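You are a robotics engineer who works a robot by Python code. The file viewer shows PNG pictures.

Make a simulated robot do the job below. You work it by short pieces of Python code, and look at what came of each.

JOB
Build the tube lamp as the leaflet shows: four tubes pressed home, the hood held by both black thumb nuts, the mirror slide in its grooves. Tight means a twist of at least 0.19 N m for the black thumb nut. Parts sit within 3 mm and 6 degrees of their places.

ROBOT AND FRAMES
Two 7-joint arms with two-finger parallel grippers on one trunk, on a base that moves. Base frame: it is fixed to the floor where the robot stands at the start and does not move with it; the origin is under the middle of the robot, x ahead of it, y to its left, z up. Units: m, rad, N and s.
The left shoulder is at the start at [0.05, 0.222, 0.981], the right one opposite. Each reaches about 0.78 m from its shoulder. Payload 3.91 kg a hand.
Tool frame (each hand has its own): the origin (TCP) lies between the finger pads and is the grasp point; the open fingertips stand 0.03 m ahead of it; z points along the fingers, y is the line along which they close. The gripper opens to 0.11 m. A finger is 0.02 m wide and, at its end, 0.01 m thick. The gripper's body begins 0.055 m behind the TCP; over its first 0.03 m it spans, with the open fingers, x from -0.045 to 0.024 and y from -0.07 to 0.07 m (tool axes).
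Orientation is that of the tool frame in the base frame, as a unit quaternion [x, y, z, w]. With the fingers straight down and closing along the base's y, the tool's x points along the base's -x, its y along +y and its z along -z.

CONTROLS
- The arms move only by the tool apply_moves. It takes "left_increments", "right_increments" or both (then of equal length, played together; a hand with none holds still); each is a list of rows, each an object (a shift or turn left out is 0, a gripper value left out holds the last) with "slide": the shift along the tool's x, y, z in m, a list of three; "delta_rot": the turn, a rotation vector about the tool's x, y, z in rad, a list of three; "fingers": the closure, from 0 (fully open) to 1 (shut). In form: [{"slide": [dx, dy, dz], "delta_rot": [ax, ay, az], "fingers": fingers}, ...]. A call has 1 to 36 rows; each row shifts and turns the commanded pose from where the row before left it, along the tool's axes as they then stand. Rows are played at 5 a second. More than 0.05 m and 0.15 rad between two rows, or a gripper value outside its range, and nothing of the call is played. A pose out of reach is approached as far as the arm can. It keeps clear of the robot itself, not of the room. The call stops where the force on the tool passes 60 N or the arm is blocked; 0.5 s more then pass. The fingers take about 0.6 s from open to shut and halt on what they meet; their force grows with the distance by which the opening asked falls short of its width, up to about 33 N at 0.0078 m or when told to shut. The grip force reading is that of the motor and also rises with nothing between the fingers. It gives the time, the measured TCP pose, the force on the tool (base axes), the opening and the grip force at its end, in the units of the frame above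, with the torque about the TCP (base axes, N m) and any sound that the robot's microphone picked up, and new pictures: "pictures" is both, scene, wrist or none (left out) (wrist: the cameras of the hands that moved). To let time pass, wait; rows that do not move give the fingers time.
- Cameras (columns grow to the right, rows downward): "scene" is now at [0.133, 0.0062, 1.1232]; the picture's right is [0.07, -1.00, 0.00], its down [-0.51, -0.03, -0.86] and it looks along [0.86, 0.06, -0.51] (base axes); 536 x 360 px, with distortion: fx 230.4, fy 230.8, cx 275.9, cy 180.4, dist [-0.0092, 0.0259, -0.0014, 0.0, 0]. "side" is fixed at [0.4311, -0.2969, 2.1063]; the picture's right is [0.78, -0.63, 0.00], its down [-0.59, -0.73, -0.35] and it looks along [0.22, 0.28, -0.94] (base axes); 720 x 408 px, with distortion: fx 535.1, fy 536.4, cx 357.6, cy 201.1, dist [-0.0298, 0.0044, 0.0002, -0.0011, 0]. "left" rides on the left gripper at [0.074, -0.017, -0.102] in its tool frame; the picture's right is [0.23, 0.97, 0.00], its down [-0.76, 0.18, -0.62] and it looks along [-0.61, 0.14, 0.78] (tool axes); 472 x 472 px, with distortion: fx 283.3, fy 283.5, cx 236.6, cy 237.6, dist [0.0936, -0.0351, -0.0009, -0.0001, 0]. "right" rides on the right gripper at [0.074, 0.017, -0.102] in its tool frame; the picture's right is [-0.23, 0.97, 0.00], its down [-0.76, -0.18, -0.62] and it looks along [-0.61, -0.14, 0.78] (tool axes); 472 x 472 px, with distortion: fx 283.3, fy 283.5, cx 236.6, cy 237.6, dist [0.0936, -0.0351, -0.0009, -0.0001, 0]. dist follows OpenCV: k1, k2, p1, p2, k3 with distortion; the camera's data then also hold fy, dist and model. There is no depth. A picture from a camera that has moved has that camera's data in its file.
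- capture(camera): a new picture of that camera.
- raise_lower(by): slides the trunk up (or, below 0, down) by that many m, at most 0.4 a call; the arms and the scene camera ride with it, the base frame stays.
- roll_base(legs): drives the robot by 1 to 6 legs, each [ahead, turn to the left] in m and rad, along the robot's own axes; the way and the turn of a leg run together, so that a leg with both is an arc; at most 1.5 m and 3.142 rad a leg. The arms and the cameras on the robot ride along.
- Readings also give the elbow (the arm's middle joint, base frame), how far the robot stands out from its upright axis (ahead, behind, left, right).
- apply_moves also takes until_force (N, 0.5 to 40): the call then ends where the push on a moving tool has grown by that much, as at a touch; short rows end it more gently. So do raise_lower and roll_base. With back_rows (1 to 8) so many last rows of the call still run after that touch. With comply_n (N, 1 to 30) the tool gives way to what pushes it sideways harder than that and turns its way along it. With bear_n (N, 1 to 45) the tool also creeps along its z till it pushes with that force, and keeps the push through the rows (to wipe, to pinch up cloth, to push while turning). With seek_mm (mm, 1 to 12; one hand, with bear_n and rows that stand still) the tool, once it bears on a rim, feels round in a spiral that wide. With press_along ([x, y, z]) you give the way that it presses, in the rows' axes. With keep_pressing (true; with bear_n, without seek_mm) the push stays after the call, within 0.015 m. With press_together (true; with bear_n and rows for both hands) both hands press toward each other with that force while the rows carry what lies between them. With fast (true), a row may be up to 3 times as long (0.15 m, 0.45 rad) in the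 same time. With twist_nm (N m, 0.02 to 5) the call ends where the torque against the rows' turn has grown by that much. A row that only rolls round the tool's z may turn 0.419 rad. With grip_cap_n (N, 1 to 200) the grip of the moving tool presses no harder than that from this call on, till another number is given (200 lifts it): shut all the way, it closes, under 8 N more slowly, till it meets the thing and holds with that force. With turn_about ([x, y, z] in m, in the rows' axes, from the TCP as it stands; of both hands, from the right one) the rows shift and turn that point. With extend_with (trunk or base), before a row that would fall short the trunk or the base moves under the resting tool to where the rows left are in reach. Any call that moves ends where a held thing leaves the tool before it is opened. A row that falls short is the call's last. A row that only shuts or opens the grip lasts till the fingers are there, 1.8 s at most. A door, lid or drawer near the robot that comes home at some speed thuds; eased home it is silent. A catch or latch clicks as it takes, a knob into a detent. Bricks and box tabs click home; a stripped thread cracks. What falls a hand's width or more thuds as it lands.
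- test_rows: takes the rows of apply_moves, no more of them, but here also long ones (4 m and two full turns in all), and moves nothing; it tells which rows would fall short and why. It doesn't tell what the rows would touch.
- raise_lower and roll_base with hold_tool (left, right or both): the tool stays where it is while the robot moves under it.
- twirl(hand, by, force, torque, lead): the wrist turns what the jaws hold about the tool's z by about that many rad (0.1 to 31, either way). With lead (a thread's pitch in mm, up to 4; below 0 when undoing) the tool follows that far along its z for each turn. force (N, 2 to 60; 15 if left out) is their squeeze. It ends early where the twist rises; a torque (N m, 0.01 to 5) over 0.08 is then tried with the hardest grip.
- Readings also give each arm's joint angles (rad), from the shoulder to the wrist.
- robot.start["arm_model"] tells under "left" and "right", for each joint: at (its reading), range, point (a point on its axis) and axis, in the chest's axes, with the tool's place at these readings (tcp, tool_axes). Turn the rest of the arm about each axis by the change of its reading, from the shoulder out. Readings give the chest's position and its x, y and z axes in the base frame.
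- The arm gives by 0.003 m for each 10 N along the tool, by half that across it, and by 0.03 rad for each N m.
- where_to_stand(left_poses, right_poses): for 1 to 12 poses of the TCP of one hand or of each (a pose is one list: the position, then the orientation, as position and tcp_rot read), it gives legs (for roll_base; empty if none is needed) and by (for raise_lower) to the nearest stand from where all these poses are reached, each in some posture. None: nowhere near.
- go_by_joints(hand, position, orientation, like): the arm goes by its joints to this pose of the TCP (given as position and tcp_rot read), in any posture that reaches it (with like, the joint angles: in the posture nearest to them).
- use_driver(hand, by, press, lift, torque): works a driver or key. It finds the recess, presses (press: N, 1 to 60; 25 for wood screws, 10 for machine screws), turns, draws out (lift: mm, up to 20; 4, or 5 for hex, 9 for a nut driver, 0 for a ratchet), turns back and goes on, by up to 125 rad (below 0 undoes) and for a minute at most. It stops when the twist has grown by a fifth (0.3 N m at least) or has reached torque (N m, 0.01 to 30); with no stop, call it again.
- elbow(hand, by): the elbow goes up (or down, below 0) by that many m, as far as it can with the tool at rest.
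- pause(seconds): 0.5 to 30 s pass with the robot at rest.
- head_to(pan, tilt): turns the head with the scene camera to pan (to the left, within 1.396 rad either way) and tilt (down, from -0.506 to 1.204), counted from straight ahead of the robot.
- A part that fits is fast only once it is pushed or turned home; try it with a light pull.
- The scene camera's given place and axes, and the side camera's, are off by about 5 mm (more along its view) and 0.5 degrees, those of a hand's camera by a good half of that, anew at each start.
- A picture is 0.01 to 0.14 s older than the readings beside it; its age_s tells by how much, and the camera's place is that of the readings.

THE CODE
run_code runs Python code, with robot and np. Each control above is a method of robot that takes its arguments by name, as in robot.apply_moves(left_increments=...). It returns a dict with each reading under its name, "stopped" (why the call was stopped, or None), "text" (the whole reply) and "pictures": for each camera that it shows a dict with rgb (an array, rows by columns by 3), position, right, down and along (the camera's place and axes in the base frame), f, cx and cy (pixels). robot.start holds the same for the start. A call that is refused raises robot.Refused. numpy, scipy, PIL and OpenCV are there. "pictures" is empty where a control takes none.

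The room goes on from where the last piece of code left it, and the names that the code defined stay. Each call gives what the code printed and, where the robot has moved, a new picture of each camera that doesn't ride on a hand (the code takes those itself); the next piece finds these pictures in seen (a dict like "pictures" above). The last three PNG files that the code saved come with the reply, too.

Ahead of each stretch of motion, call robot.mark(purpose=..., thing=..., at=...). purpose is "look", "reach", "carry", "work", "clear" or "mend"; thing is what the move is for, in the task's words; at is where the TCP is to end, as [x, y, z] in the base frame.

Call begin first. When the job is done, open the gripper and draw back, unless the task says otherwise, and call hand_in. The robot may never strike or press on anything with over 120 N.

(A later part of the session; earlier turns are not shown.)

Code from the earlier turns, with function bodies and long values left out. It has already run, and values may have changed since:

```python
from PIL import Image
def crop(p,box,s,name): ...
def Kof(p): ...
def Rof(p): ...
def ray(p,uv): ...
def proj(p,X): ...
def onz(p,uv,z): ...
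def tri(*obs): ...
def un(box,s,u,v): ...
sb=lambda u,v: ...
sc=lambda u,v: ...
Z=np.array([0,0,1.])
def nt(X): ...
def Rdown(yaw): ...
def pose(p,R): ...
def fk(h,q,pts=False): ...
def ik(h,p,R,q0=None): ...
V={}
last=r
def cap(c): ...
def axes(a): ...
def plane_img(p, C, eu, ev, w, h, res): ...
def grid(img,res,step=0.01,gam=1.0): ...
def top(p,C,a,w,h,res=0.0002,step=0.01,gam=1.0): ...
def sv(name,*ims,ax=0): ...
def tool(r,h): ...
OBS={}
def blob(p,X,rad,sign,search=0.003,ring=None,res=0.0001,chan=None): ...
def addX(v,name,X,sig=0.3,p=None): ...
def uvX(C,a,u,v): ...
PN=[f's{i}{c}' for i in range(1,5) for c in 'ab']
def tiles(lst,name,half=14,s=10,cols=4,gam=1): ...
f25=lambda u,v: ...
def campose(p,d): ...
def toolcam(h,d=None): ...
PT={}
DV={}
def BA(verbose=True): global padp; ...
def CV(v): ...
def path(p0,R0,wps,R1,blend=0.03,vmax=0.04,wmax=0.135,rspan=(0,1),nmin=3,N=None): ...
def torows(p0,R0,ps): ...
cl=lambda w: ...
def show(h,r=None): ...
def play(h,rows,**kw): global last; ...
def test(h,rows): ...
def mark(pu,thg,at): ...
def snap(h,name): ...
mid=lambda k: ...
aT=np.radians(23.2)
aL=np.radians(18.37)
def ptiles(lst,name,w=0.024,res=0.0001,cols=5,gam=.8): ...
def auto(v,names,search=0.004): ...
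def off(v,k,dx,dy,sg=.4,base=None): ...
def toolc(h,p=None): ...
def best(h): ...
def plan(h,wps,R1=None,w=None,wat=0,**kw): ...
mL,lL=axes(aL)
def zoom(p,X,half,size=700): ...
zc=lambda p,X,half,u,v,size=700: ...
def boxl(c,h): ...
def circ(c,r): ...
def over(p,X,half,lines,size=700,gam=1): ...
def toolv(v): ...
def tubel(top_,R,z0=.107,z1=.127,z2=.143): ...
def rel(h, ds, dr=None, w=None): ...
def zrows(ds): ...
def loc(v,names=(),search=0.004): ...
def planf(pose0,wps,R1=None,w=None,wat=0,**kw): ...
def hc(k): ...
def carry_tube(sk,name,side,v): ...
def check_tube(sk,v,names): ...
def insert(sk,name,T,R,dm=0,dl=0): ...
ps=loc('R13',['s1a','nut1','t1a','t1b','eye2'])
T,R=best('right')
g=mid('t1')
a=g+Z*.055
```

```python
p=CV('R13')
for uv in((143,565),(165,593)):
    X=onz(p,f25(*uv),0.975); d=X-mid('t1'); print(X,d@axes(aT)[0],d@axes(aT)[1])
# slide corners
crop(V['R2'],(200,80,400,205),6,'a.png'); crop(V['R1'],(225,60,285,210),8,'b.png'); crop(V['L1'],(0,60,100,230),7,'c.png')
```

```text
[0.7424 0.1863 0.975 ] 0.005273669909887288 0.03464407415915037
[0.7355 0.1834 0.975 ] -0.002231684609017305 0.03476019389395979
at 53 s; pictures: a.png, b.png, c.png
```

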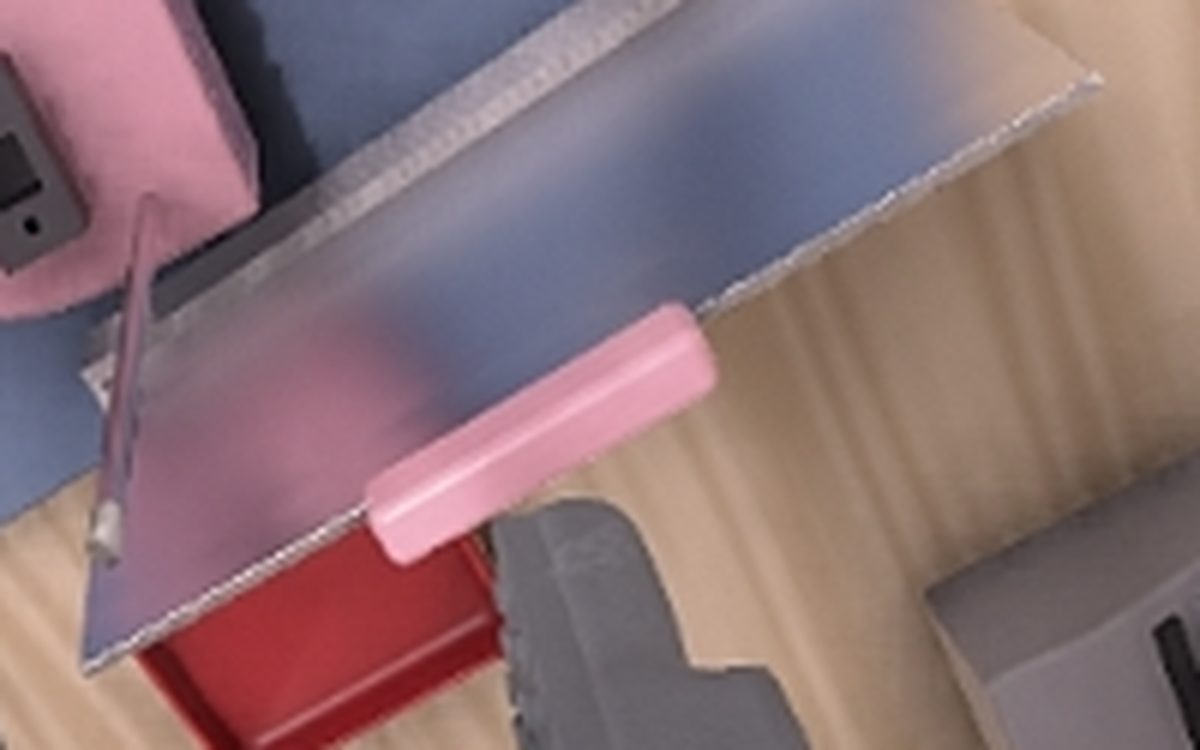

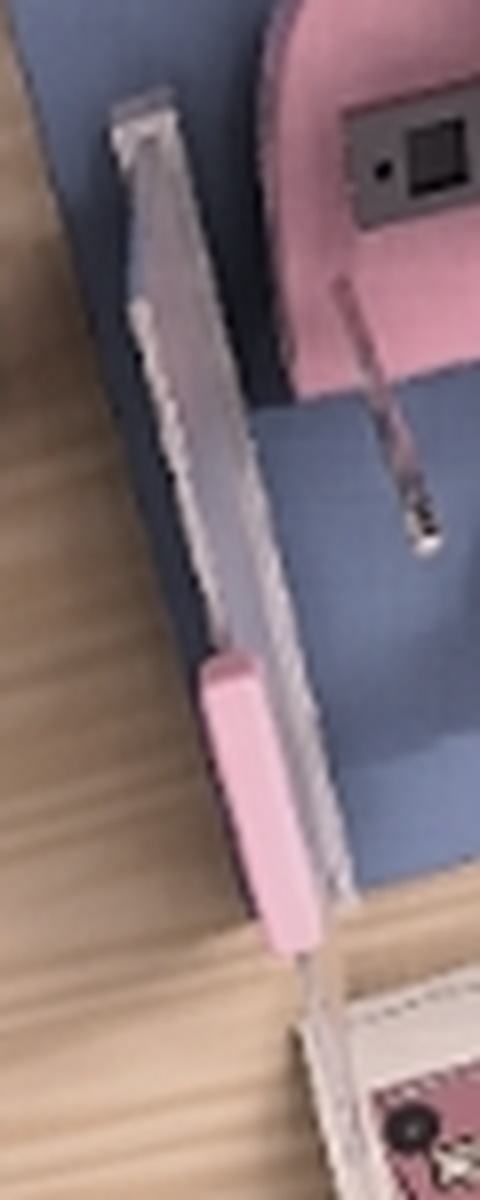

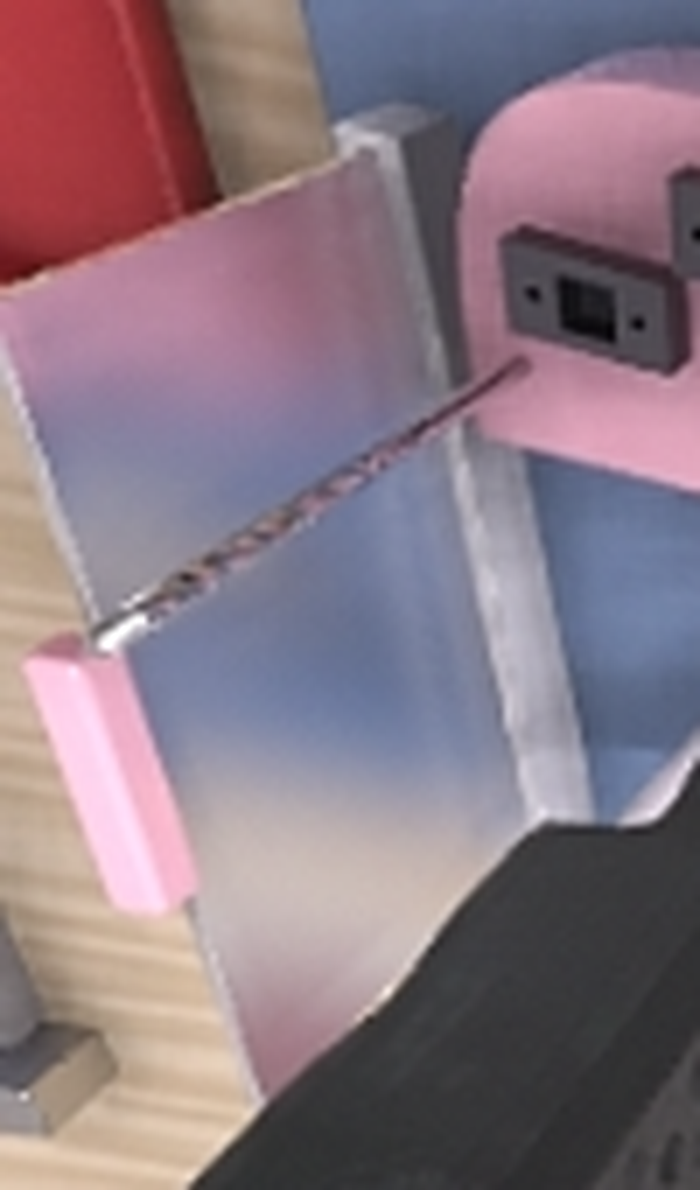

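```python
OBS[('R2','slN')]=(np.array(un((200,80),6,84,671)),.5);OBS[('R2','slF')]=(np.array(un((200,80),6,1100,77)),.5)
OBS[('R1','slN')]=(np.array(un((225,60),8,138,303)),.5)
OBS[('sc1','slN')]=(np.array(un((185,135),6,1128,810)),.6);OBS[('sc1','slF')]=(np.array(un((185,135),6,964,426)),.6)
auto('sc1',PN,search=.003)
BA()
def play2(rl,rr,**kw):
    global last
    N=max(len(rl),len(rr)); rl=rl+[{}]*(N-len(rl)); rr=rr+[{}]*(N-len(rr))
    last=robot.apply_moves(left_increments=rl,right_increments=rr,**kw); show('left');show('right'); return last
def test2(rl,rr):
    N=max(len(rl),len(rr)); rl=rl+[{}]*(N-len(rl)); rr=rr+[{}]*(N-len(rr))
    print(N,robot.test_rows(left_increments=rl,right_increments=rr)['text'])
tab=(PT['slN']+PT['slF'])/2
wait=np.array([tab[0],tab[1],1.16])
T,R=best('right')
rr=plan('right',[T+Z*.15,wait],Rdown(aT-np.pi),vmax=.032,blend=.07,rspan=(.4,1))
g=mid('t1');g[2]=0.947;a=g+Z*.06
rl=plan('left',[a+Z*.12,a],Rdown(aT+np.pi/2),w=.036,wat=5,vmax=.03,blend=.07,rspan=(0,.85))
test2(rl,rr);print(len(rl),len(rr))
```

```text
sc1 s1a [-0.7 -1.1  0. ] 13.9
sc1 s1b [-0.3 -0.8  0. ] 14.2
sc1 s2a [-0.1 -0.6  0. ] 15.2
sc1 s2b [-0.8 -0.8  0. ] 16.0
sc1 s3a [-0.4 -1.1  0. ] 18.1
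sc1 s3b [-0.8 -0.4  0. ] 15.5
sc1 s4a [-0.1 -1.1  0. ] 17.0
sc1 s4b [-0.  -0.9  0. ] 17.6
pad left 0.18
pad right 0.43
L1 19 rms 0.12 max 0.49 rodRtop [-0.2 -0.1  0.1 -0.6 -0.3 -0.6]
R1 21 rms 0.11 max 0.25 t4a [-0.   0.1 -0.6  1.   0.3 -0.1]
R12 4 rms 0.07 max 0.17 s2b [-0.4  0.1 -0.1 -0.3 -1.2  0.1]
R13 6 rms 0.14 max 0.35 t1b [ 0.9  0.  -0.2 -0.3  1.4  0.6]
R16 2 rms 0.04 max 0.07 s1b [-0.5 -0.2 -0.1  0.6 -1.4 -0.5]
R2 12 rms 0.18 max 0.67 rodRtop [-0.1  0.3 -0.3 -0.3 -0.1  0.5]
R3 11 rms 0.12 max 0.30 t2b [-0.4  0.9  0.3  0.  -0.4 -1.1]
R6 7 rms 0.11 max 0.25 s3b [-0.5 -0.9 -0.   0.3 -0.2 -0.4]
R9 9 rms 0.17 max 0.44 t2b [ 0.6 -0.9  0.7  0.3  1.3  0.8]
sc0 7 rms 0.14 max 0.27 nut1 [ 0.  -0.2 -0.1  1.1  1.7 -1.8]
sc1 10 rms 0.18 max 0.63 slN [-0.1 -0.   0.1  0.3 -0.6  0.2]
sc2 20 rms 0.12 max 0.34 t4a [ 0.1  0.1 -0.1 -0.6  0.1 -0. ]
side0 24 rms 0.22 max 0.65 s3a [ 0.  -0.   0.  -0.1 -0.2 -0.1]
left [-3.  -0.3 -4.6 -4.6 -0.5 -3.3]
right [-2.3  0.8  6.7  3.9  2.6 -3.7]
scene [ 0.2  5.3 -2.4 -2.7 -4.3 -2.4]
side [ 1.1 -0.4  2.8 -1.6 -4.3 -2.1]
pad [0.0097 0.0287 0.0011]
eye1 [0.5631 0.1388 0.9746] [0.7 0.7 2.2]
eye2 [0.722  0.2022 0.975 ] [0.7 0.7 1.9]
matFL [0.5048 0.2076 0.8081] [0.9 1.1 2.5]
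matFR [ 0.6787 -0.1933  0.8093] [0.7 0.7 2.3]
nut1 [0.6926 0.1106 0.8239] [0.6 0.6 2.1]
nut2 [0.783  0.233  0.8236] [0.9 1.5 3.1]
rodLtop [0.7116 0.0722 1.0372] [0.5 0.5 2. ]
rodRtop [ 0.7664 -0.0905  1.0363] [0.4 0.4 1.9]
s1a [0.6935 0.0545 0.8747] [0.5 0.4 2. ]
s1b [0.7008 0.0327 0.8747] [0.5 0.4 2. ]
s2a [0.6829 0.0111 0.8748] [0.5 0.4 2. ]
s2b [ 0.6902 -0.0107  0.8749] [0.5 0.4 2. ]
s3a [ 0.6993 -0.0381  0.8751] [0.5 0.4 2. ]
s3b [ 0.7065 -0.0597  0.8749] [0.5 0.4 2. ]
s4a [ 0.734  -0.0664  0.8751] [0.5 0.4 2. ]
s4b [ 0.7412 -0.0881  0.8752] [0.5 0.4 2.1]
slF [ 0.9209 -0.0663  0.9782] [1.3 0.9 3.1]
slN [ 0.7491 -0.1405  0.9795] [0.6 0.6 2.2]
t1a [0.7478 0.1593 0.9602] [0.6 0.5 1.9]
t1b [0.7534 0.1459 0.9603] [0.5 0.5 1.9]
t2a [0.7717 0.1044 0.9601] [0.5 0.5 1.9]
t2b [0.7774 0.0911 0.9601] [0.5 0.5 1.9]
t3a [0.7954 0.0493 0.9597] [0.5 0.5 2. ]
t3b [0.8013 0.0362 0.9596] [0.5 0.5 2. ]
t4a [ 0.8194 -0.0055  0.9593] [0.5 0.4 2. ]
t4b [ 0.8251 -0.0189  0.9596] [0.5 0.4 2. ]
17 every row is in reach
17 12
at 53 s; pictures: scene, side
```

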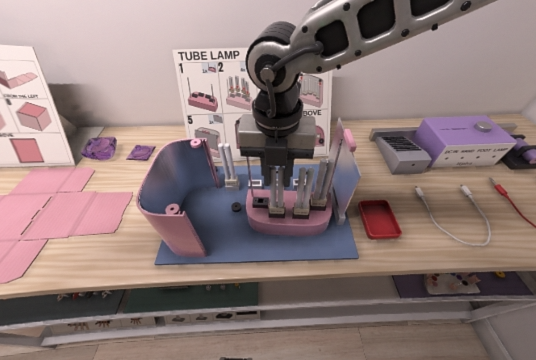

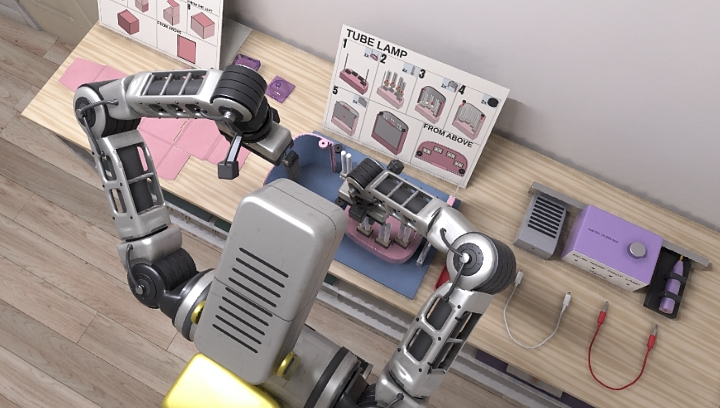

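```python
mark('clear','third tube',wait)
play('right',[{'fingers':cl(.035)}])
T,R=best('right')
rr=plan('right',[np.r_[mid('s2')[:2],1.02],np.r_[mid('s2')[:2],1.145],wait],Rdown(aT-np.pi),w=.045,wat=6,vmax=.032,blend=.07,rspan=(.4,1))
mark('reach','fourth tube',g)
play2([{}]*3+rl,rr)
snap('left','L17');snap('right','R17')
crop(V['L17'],(0,0,472,340),2.5,'a.png');crop(V['R17'],(0,0,472,340),2.5,'b.png')
```

```text
right t 53.9 p [ 0.688  -0.0001  0.9945] yaw -161.58 z [-0.0017 -0.0023 -1.    ] F [0.0, 0.9, -0.6] M [0.01, 0.03, -0.01] w 0.0353 0.1 q [2.065, 0.105, -2.119, 1.703, -1.084, 1.075, 1.358] | stop: None
   > left_mean force: [-0.2, -0.07, 0.26]
   > right_mean force: [-0.48, 1.15, -1.36]
   > right joints allow a turn about the tool's z of: [2.094, -4.363]
left t 58.3 p [0.7499 0.1547 1.0065] yaw 113.26 z [-0.0039 -0.0022 -1.    ] F [-0.1, 0.5, -0.2] M [0.0, 0.01, -0.02] w 0.0363 0.1 q [1.936, 0.442, -2.086, 1.447, -1.182, 1.283, -0.646] | stop: None
   > left joints allow a turn about the tool's z of: [2.269, -3.84]
   > right joints allow a turn about the tool's z of: [2.443, -3.84]
right t 58.3 p [ 0.8331 -0.1027  1.1608] yaw -157.15 z [ 0.0082 -0.0004 -1.    ] F [0.5, 1.5, 0.1] M [0.0, 0.01, 0.01] w 0.0454 0.1 q [2.192, 0.421, -2.0, 1.332, -1.002, 1.576, 0.733] | stop: None
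   > left joints allow a turn about the tool's z of: [2.269, -3.84]
   > right joints allow a turn about the tool's z of: [2.443, -3.84]
at 58 s; pictures: scene, side, a.png, b.png
```

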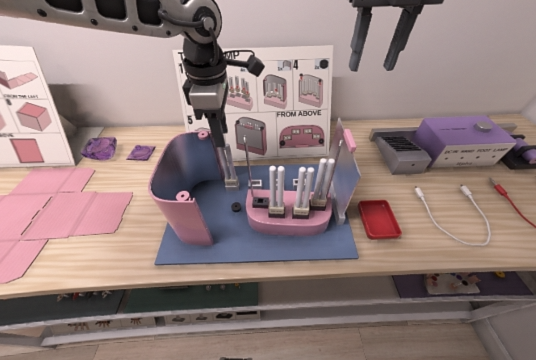

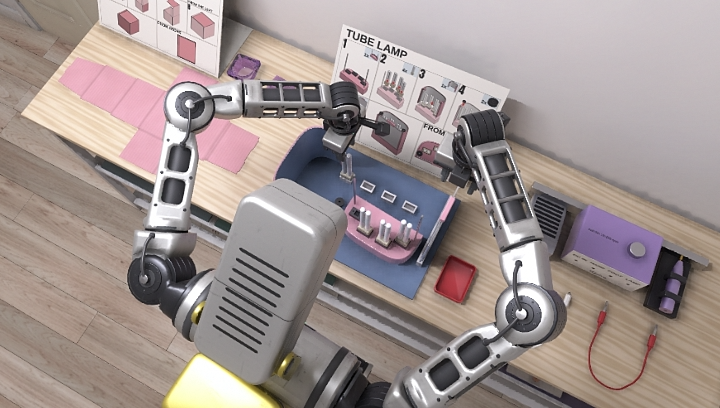

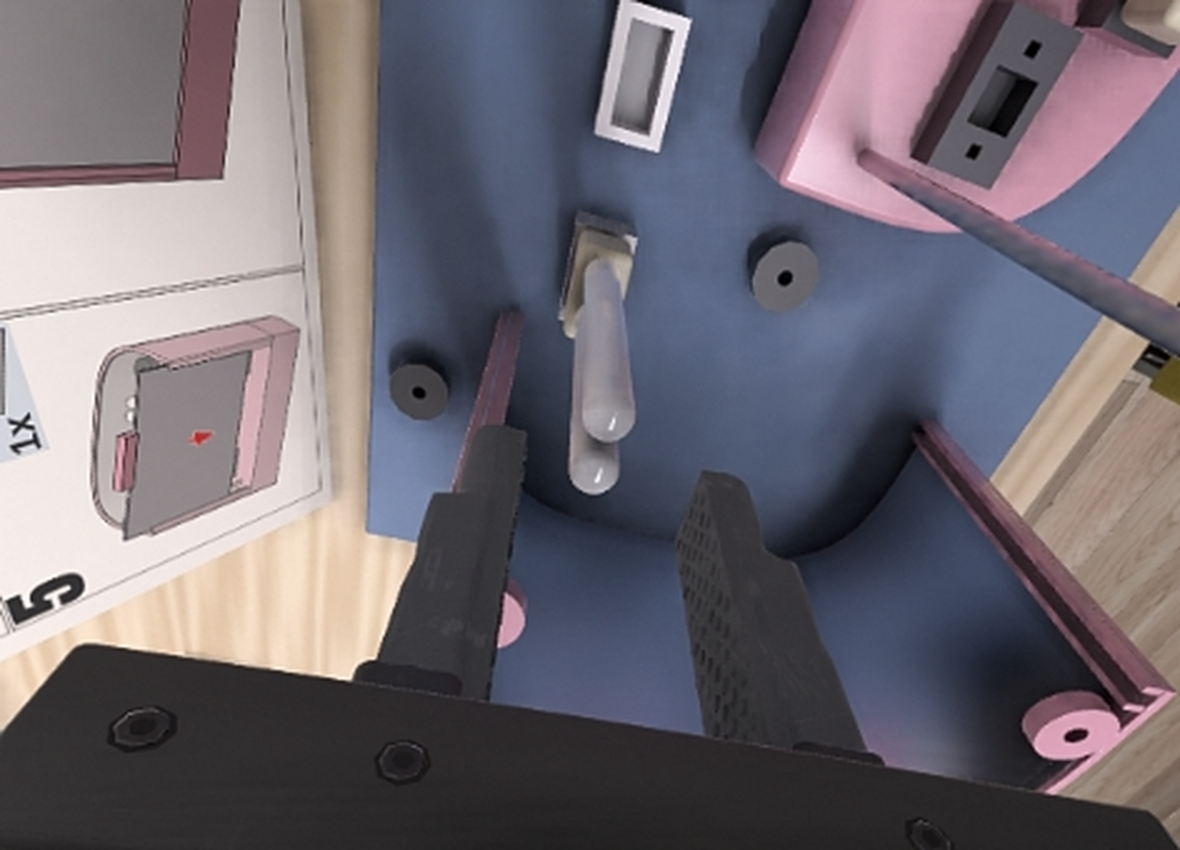

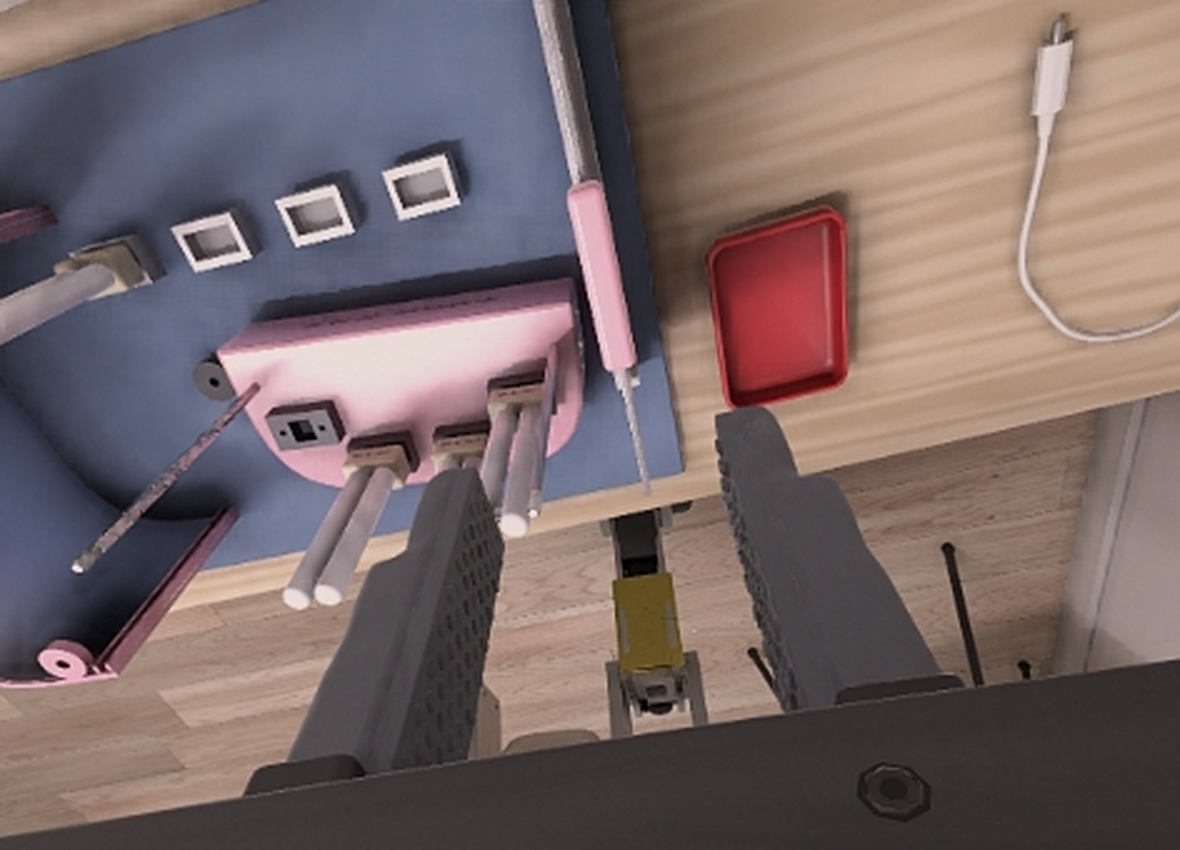

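```python
print(last['text'])
snap('scene','sc17');snap('side','side17');DV['sc17']=DV['sc2'];DV['side17']=DV['side0']
sv('a.png',*[np.array(Image.fromarray(V[k]['rgb']).crop((125,115,375,275)).resize((1000,640),Image.LANCZOS)) for k in('sc16','sc17')])
crop(V['side17'],(250,110,490,310),5,'b.png')
for v,k,uv in[('L17','nut1',(785,278)),('L17','nut2',(419,392)),('L17','eye1',(1076,735)),('R17','eye1',(63,664)),('R17','nut1',(213,381)),('L17','s1a',(973,152)),('L17','s1b',(1033,49)),('R17','rodLtop',(78,568)),('R17','rodRtop',(533,513))]:
    X=onz(CV(v),f25(*uv),PT[k][2]); print(v,k,X,((X-PT[k])*1000).round(1))
```

```text
clock: 58.3
left_position: [0.7499, 0.1547, 1.0065]
left_tcp_rot: [0.835, -0.55, -0.001, 0.002]
left_contact_force: [-0.1, 0.5, -0.2]
left_moment: [0.0, 0.01, -0.02]
left_width: 0.0363
left_finger_force: 0.1
left_joint angles: [1.936, 0.442, -2.086, 1.447, -1.182, 1.283, -0.646]
left_elbow: [0.5015, 0.2775, 1.2716]
right_position: [0.8331, -0.1027, 1.1608]
right_tcp_rot: [0.98, 0.198, 0.004, 0.001]
right_contact_force: [0.5, 1.5, 0.1]
right_moment: [0.0, 0.01, 0.01]
right_width: 0.0454
right_finger_force: 0.1
right_joint angles: [2.192, 0.421, -2.0, 1.332, -1.002, 1.576, 0.733]
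right_elbow: [0.6939, -0.3568, 1.3363]
left joints allow a turn about the tool's z of: [2.269, -3.84]
right joints allow a turn about the tool's z of: [2.443, -3.84]
trunk travel left (down, up): [-0.423, 0.059]
robot x, y, heading: [0.3181, -0.1425, 0.348]
stands out: [0.598, 0.293, 0.407, 0.401]
chest position: [0.3191, -0.1439, 1.1811]
chest axes: [[0.9411, 0.338, -0.0001], [-0.338, 0.9411, 0.0], [0.0001, 0.0, 1.0]]
head pan, tilt: [0.03, 0.852]
stops so far: 1
L17 nut1 [0.6944 0.1103 0.8239] [ 1.8 -0.3  0. ]
L17 nut2 [0.7845 0.2321 0.8236] [ 1.5 -0.9  0. ]
L17 eye1 [0.5943 0.1385 0.9746] [31.1 -0.3  0. ]
R17 eye1 [0.5928 0.1389 0.9746] [29.7  0.1  0. ]
R17 nut1 [0.6943 0.1107 0.8239] [1.8 0.1 0. ]
L17 s1a [0.6949 0.0547 0.8747] [1.4 0.2 0. ]
L17 s1b [0.702  0.0329 0.8747] [1.2 0.1 0. ]
R17 rodLtop [0.7137 0.0711 1.0372] [ 2.1 -1.1  0. ]
R17 rodRtop [ 0.7671 -0.0908  1.0363] [ 0.7 -0.3  0. ]
at 58 s; pictures: a.png, b.png
```

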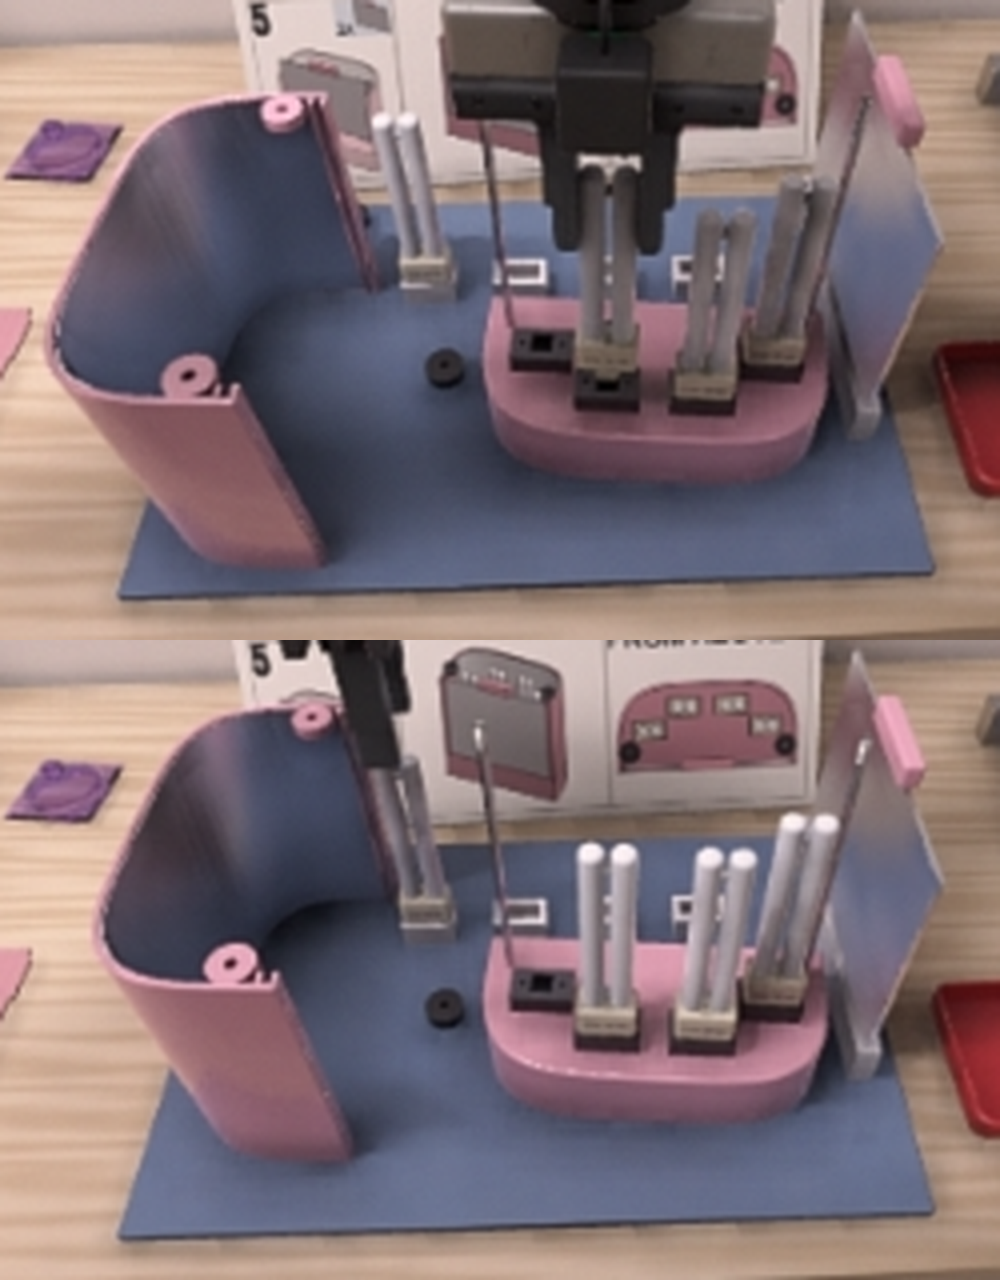

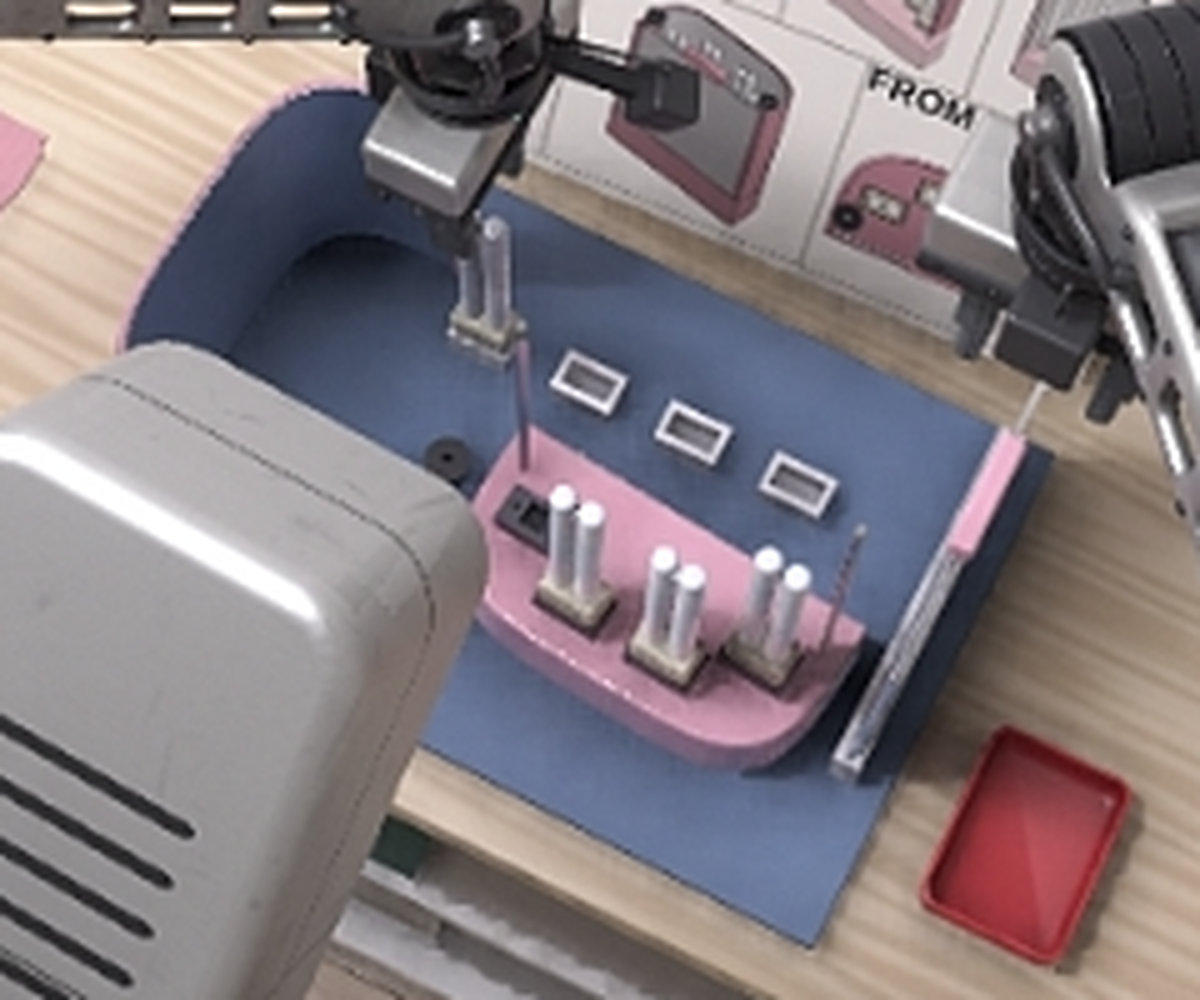

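```python
lst=auto('L17',['nut1','nut2','s1a','s1b'])+auto('R17',['nut1','s1a','s1b'])
lst+=[(CV('L17'),PT[k],'L'+k) for k in('t1a','t1b')]+[(CV('R17'),PT[k],'R'+k) for k in('rodLtop','rodRtop','slN','matFR')]
ptiles(lst,'a.png')
```

```text
L17 nut1 [ 1.9 -0.3  0. ] 86.5
L17 nut2 [ 1.4 -0.7  0. ] 57.3
L17 s1a [1.4 0.1 0. ] 78.9
L17 s1b [1.3 0.3 0. ] 75.7
R17 nut1 [ 1.3 -0.4  0. ] 69.0
R17 s1a [ 1.2 -0.3  0. ] 78.5
R17 s1b [ 1.3 -0.1  0. ] 77.7
at 58 s; pictures: a.png
```

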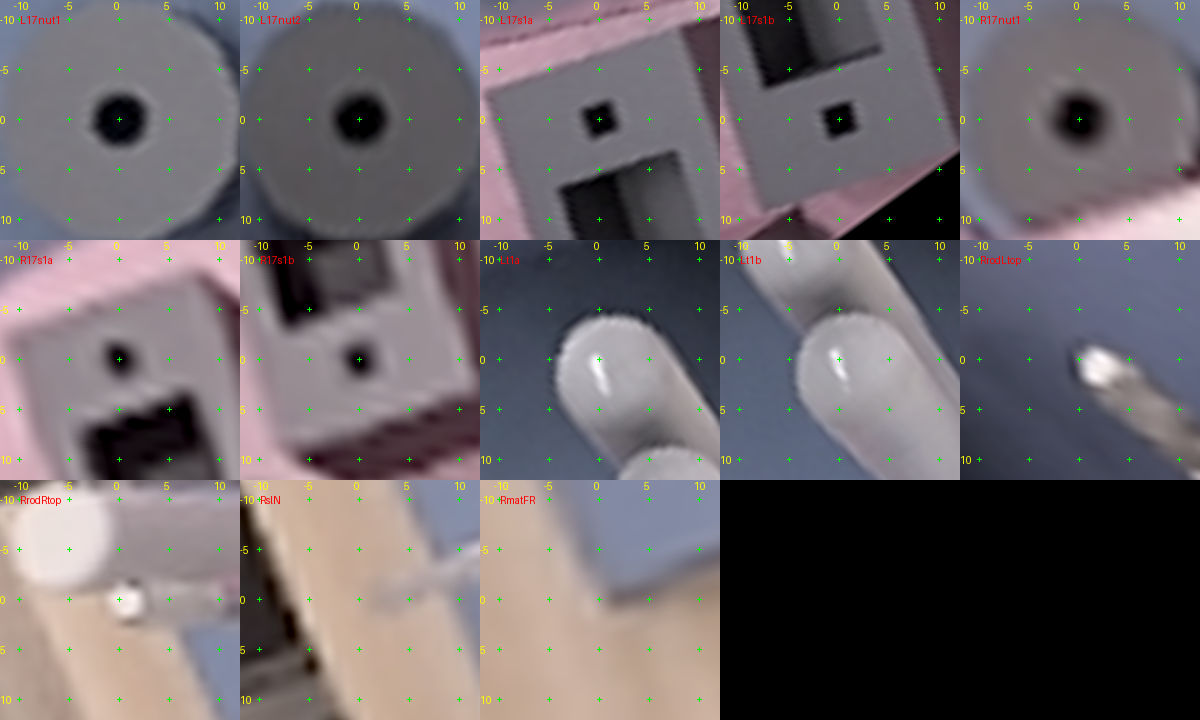

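```python
for v,k,dx,dy in[('L17','t1a',1.7,1.6),('L17','t1b',1.7,1.3),('R17','rodLtop',1.8,.6),('R17','rodRtop',.5,.2),('R17','slN',1.5,.1),('R17','matFR',.8,.9)]: off(v,k,dx,dy,.5)
OBS[('L17','eyeA')]=(f25(1076,735),.5);OBS[('R17','eyeA')]=(f25(63,664),.5)
BA()
print(toolv('L17'),best('left'),mid('t1'))
g=mid('t1');g[2]=0.9475
ps=toolv('L17')
assert np.linalg.norm(ps[0]-best('left')[0])<0.002
mark('reach','fourth tube',g)
play('left',planf(ps,[g+Z*.042,g],Rdown(aT+np.pi/2),w=.028,vmax=.02,rspan=(0,.4)))
snap('left','L18')
crop(V['L18'],(0,0,472,340),2.5,'a.png')
```

```text
pad left 0.26
pad right 0.53
L1 19 rms 0.14 max 0.60 rodRtop [-0.3 -0.1  0.1 -1.2 -1.2  0.1]
L17 7 rms 0.18 max 0.46 t1a [ 0.2  1.  -0.2 -0.5  1.5 -0.7]
R1 21 rms 0.11 max 0.28 matFR [-0.1  0.1 -0.7  1.7  0.2 -0.1]
R12 4 rms 0.07 max 0.16 s2b [-0.3  0.  -0.1  0.  -1.1  0.2]
R13 6 rms 0.18 max 0.44 t1b [ 1.  -0.3 -0.2  0.1  1.1  0.8]
R16 2 rms 0.05 max 0.09 s1b [-0.5 -0.3 -0.2  0.9 -1.4 -0.5]
R17 8 rms 0.13 max 0.35 matFR [-0.1  0.2  0.2 -1.3  0.1 -0.7]
R2 12 rms 0.20 max 0.76 rodRtop [-0.1  0.3 -0.3 -0.3 -0.1  0.5]
R3 11 rms 0.11 max 0.29 t2b [-0.2  0.7  0.3  0.3 -0.2 -0.8]
R6 7 rms 0.11 max 0.24 s3b [-0.4 -1.  -0.   0.7 -0.  -0.2]
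R9 9 rms 0.20 max 0.48 t1a [ 0.7 -1.2  0.8  0.4  1.2  1.1]
sc0 7 rms 0.13 max 0.27 matFR [-0.1 -0.2 -0.2  1.   1.7 -2.2]
sc1 10 rms 0.19 max 0.62 slN [-0.1  0.   0.1  0.3 -0.5  0.1]
sc2 20 rms 0.12 max 0.32 t4a [ 0.1  0.1 -0.1 -0.7  0.1  0.1]
side0 24 rms 0.22 max 0.65 s3a [ 0.  -0.   0.  -0.1 -0.2 -0.1]
left [-3.2  0.1 -4.3 -2.7  1.  -3. ]
right [-2.1  0.8  7.2  4.1  1.8 -3.2]
scene [ 0.   5.4 -2.3 -3.3 -3.6 -1.9]
side [ 1.4 -0.6  2.7 -2.  -4.4 -1.2]
pad [0.0097 0.0285 0.0009]
eye1 [0.5632 0.1389 0.9741] [0.7 0.7 2.1]
eye2 [0.7221 0.2021 0.9744] [0.6 0.6 1.9]
eyeA [0.5918 0.1391 0.9745] [2.  0.8 2.3]
matFL [0.5046 0.2077 0.8076] [0.8 1.  2.5]
matFR [ 0.6784 -0.1936  0.8087] [0.6 0.6 2.2]
nut1 [0.6926 0.1106 0.823 ] [0.5 0.5 2. ]
nut2 [0.7832 0.2331 0.8226] [0.7 1.2 2.9]
rodLtop [0.7118 0.0722 1.0364] [0.5 0.4 1.9]
rodRtop [ 0.7663 -0.0907  1.036 ] [0.4 0.3 1.9]
s1a [0.6935 0.0545 0.874 ] [0.4 0.4 1.9]
s1b [0.7007 0.0328 0.8739] [0.4 0.3 1.9]
s2a [0.6828 0.0111 0.874 ] [0.4 0.3 1.9]
s2b [ 0.6901 -0.0107  0.8742] [0.4 0.3 1.9]
s3a [ 0.6992 -0.0382  0.8744] [0.4 0.3 1.9]
s3b [ 0.7064 -0.0599  0.8742] [0.4 0.4 2. ]
s4a [ 0.7339 -0.0666  0.8744] [0.4 0.4 2. ]
s4b [ 0.7411 -0.0882  0.8745] [0.5 0.4 2. ]
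slF [ 0.921  -0.0667  0.9776] [1.3 0.9 3.1]
slN [ 0.7491 -0.1408  0.9786] [0.5 0.5 2. ]
t1a [0.748  0.1591 0.9596] [0.5 0.5 1.9]
t1b [0.7536 0.1457 0.9597] [0.5 0.4 1.9]
t2a [0.7718 0.1043 0.9595] [0.5 0.4 1.9]
t2b [0.7775 0.091  0.9595] [0.5 0.4 1.9]
t3a [0.7955 0.0491 0.9592] [0.5 0.4 1.9]
t3b [0.8013 0.0361 0.9591] [0.5 0.4 2. ]
t4a [ 0.8194 -0.0057  0.9587] [0.4 0.4 2. ]
t4b [ 0.8251 -0.0191  0.9591] [0.4 0.4 2. ]
(array([0.7494, 0.1533, 1.0061]), array([[ 0.3976, -0.9176, -0.0025],
       [-0.9176, -0.3976, -0.0016],
       [ 0.0004,  0.0029, -1.    ]])) (array([0.75  , 0.1538, 1.0059]), array([[ 0.3955, -0.9185, -0.0027],
       [-0.9185, -0.3955, -0.0019],
       [ 0.0007,  0.0033, -1.    ]])) [0.7508 0.1524 0.9596]
left t 59.5 p [0.7499 0.1519 0.9467] yaw 113.10 z [ 0. -0. -1.] F [0.5, 0.4, -1.4] M [0.05, -0.03, 0.01] w 0.0282 0.1 q [1.843, 0.414, -2.147, 1.44, -1.237, 1.162, -0.632] | stop: None
   > left joints allow a turn about the tool's z of: [2.269, -3.665]
at 60 s; pictures: scene, side, a.png
```

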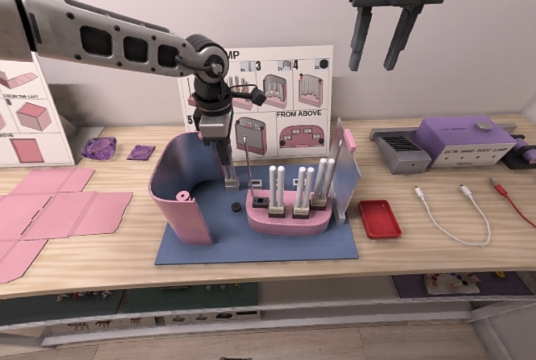

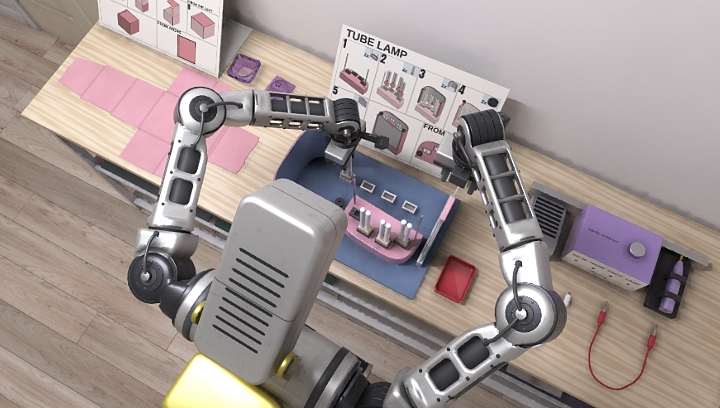

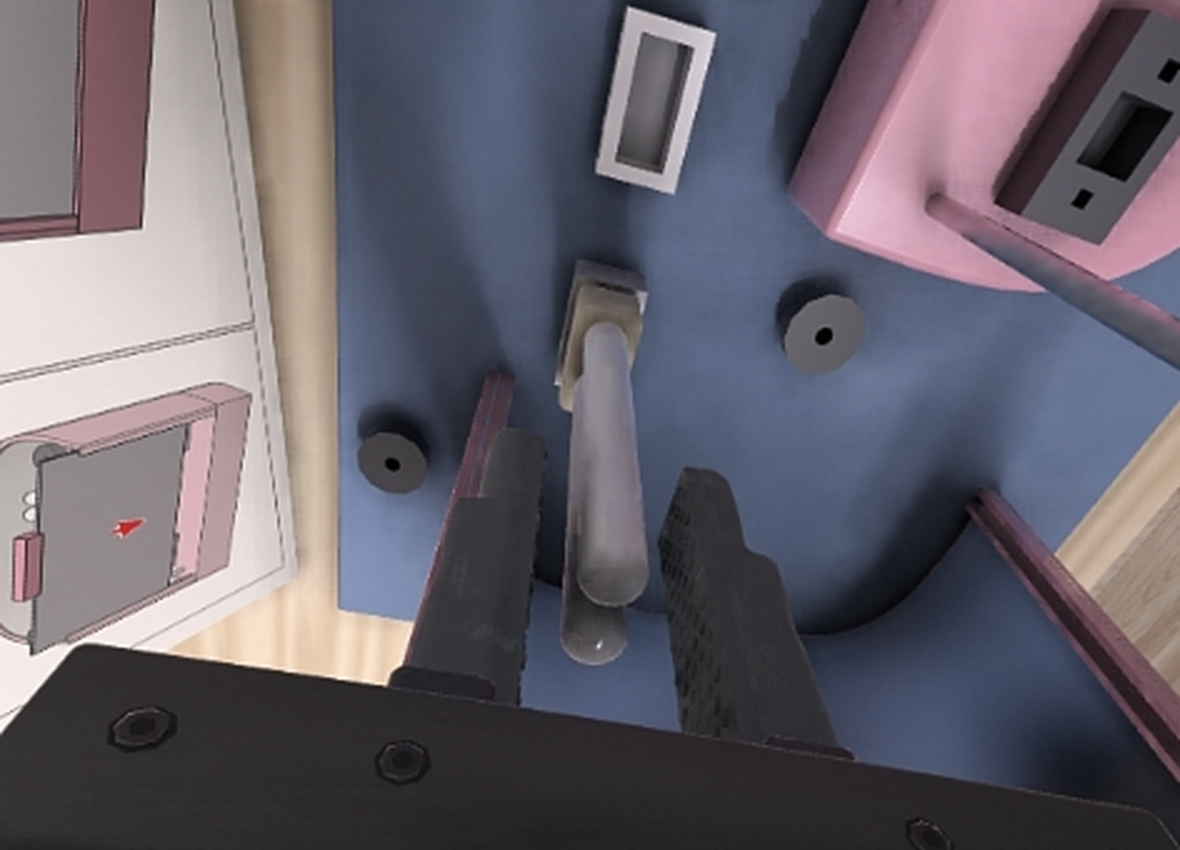

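```python
ps=loc('L18',['nut1','nut2','s1a'])
play('left',[{'fingers':1.0}]); snap('left','L19')
assert 0.008<last['left_width']<0.014
s=mid('s1'); s[2]=1.017
T,R=best('left')
mark('carry','fourth tube',[*s[:2],0.993])
rows=plan('left',[T+Z*0.05,T+Z*0.08-lL*0.02,s+mL*.062-lL*.007+Z*.01,s+mL*.008-lL*.005+Z*.004,s],Rdown(aL+np.pi/2),vmax=.022,blend=0.018,rspan=(.3,.9))
v='20'
play('left',rows); snap('right','R'+v); snap('left','L'+v); snap('scene','sc'+v); DV['R'+v]=DV['R17'];DV['sc'+v]=DV['sc2']
crop(V['L20'],(0,0,472,340),2.5,'c.png')
T,R=loc('L20',['nut2'])
ideal=mid('s1'); ideal[2]=T[2]+.0125
lines=tubel(ideal,Rdown(aL),z0=.109,z1=.130,z2=.143)+[mid('s1')+l@Rdown(aL).T for l in boxl([0,0,0],[.0105,.018,0])+boxl([0,0,0],[.0062,.0062,0])]
sv('a.png',over(CV('L'+v),T-Z*.1,35,lines),over(CV('L'+v),T,45,lines),ax=1)
sv('b.png',over(CV('R'+v),mid('s1')+Z*.02,25,lines),over(CV('sc'+v),mid('s1')+Z*.02,20,lines),ax=1)
```

```text
L18 nut1 [1.4 2.1 0. ] 85.4
L18 nut2 [1.1 1.7 0. ] 56.4
L18 s1a [1.2 2.6 0. ] 76.6
loc L18 [ 1.3 -0.4 -1.6  0.3  3.2 -0.4] res 0.8 T [0.7503 0.1519 0.9477] z [ 0.0009 -0.0011 -1.    ]
left t 60.1 p [0.7501 0.1527 0.9478] yaw 113.10 z [ 0. -0. -1.] F [-0.7, -0.5, 0.2] M [-0.02, 0.03, 0.01] w 0.0114 32.8 q [1.845, 0.414, -2.145, 1.44, -1.236, 1.164, -0.632] | stop: None
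   > left_mean force: [0.2, 0.18, -0.01]
   > right_mean force: [-0.28, 0.0, -0.13]
   > left joints allow a turn about the tool's z of: [2.269, -3.665]
left t 62.9 p [0.6984 0.0432 1.0155] yaw 108.30 z [-0.0021  0.004  -1.    ] F [-0.4, 0.3, -1.1] M [0.02, -0.01, -0.01] w 0.0114 33.0 q [2.039, 0.312, -2.058, 1.73, -1.154, 1.206, -0.367] | stop: None
   > left joints allow a turn about the tool's z of: [2.618, -3.665]
L20 nut2 [0.4 1.  0. ] 48.6
loc L20 [ 0.2 -0.2  0.1  0.6  0.8  0.3] res 0.2 T [0.6982 0.0434 1.0166] z [-0.0028  0.0026 -1.    ]
at 63 s; pictures: scene, side, c.png, a.png, b.png
```

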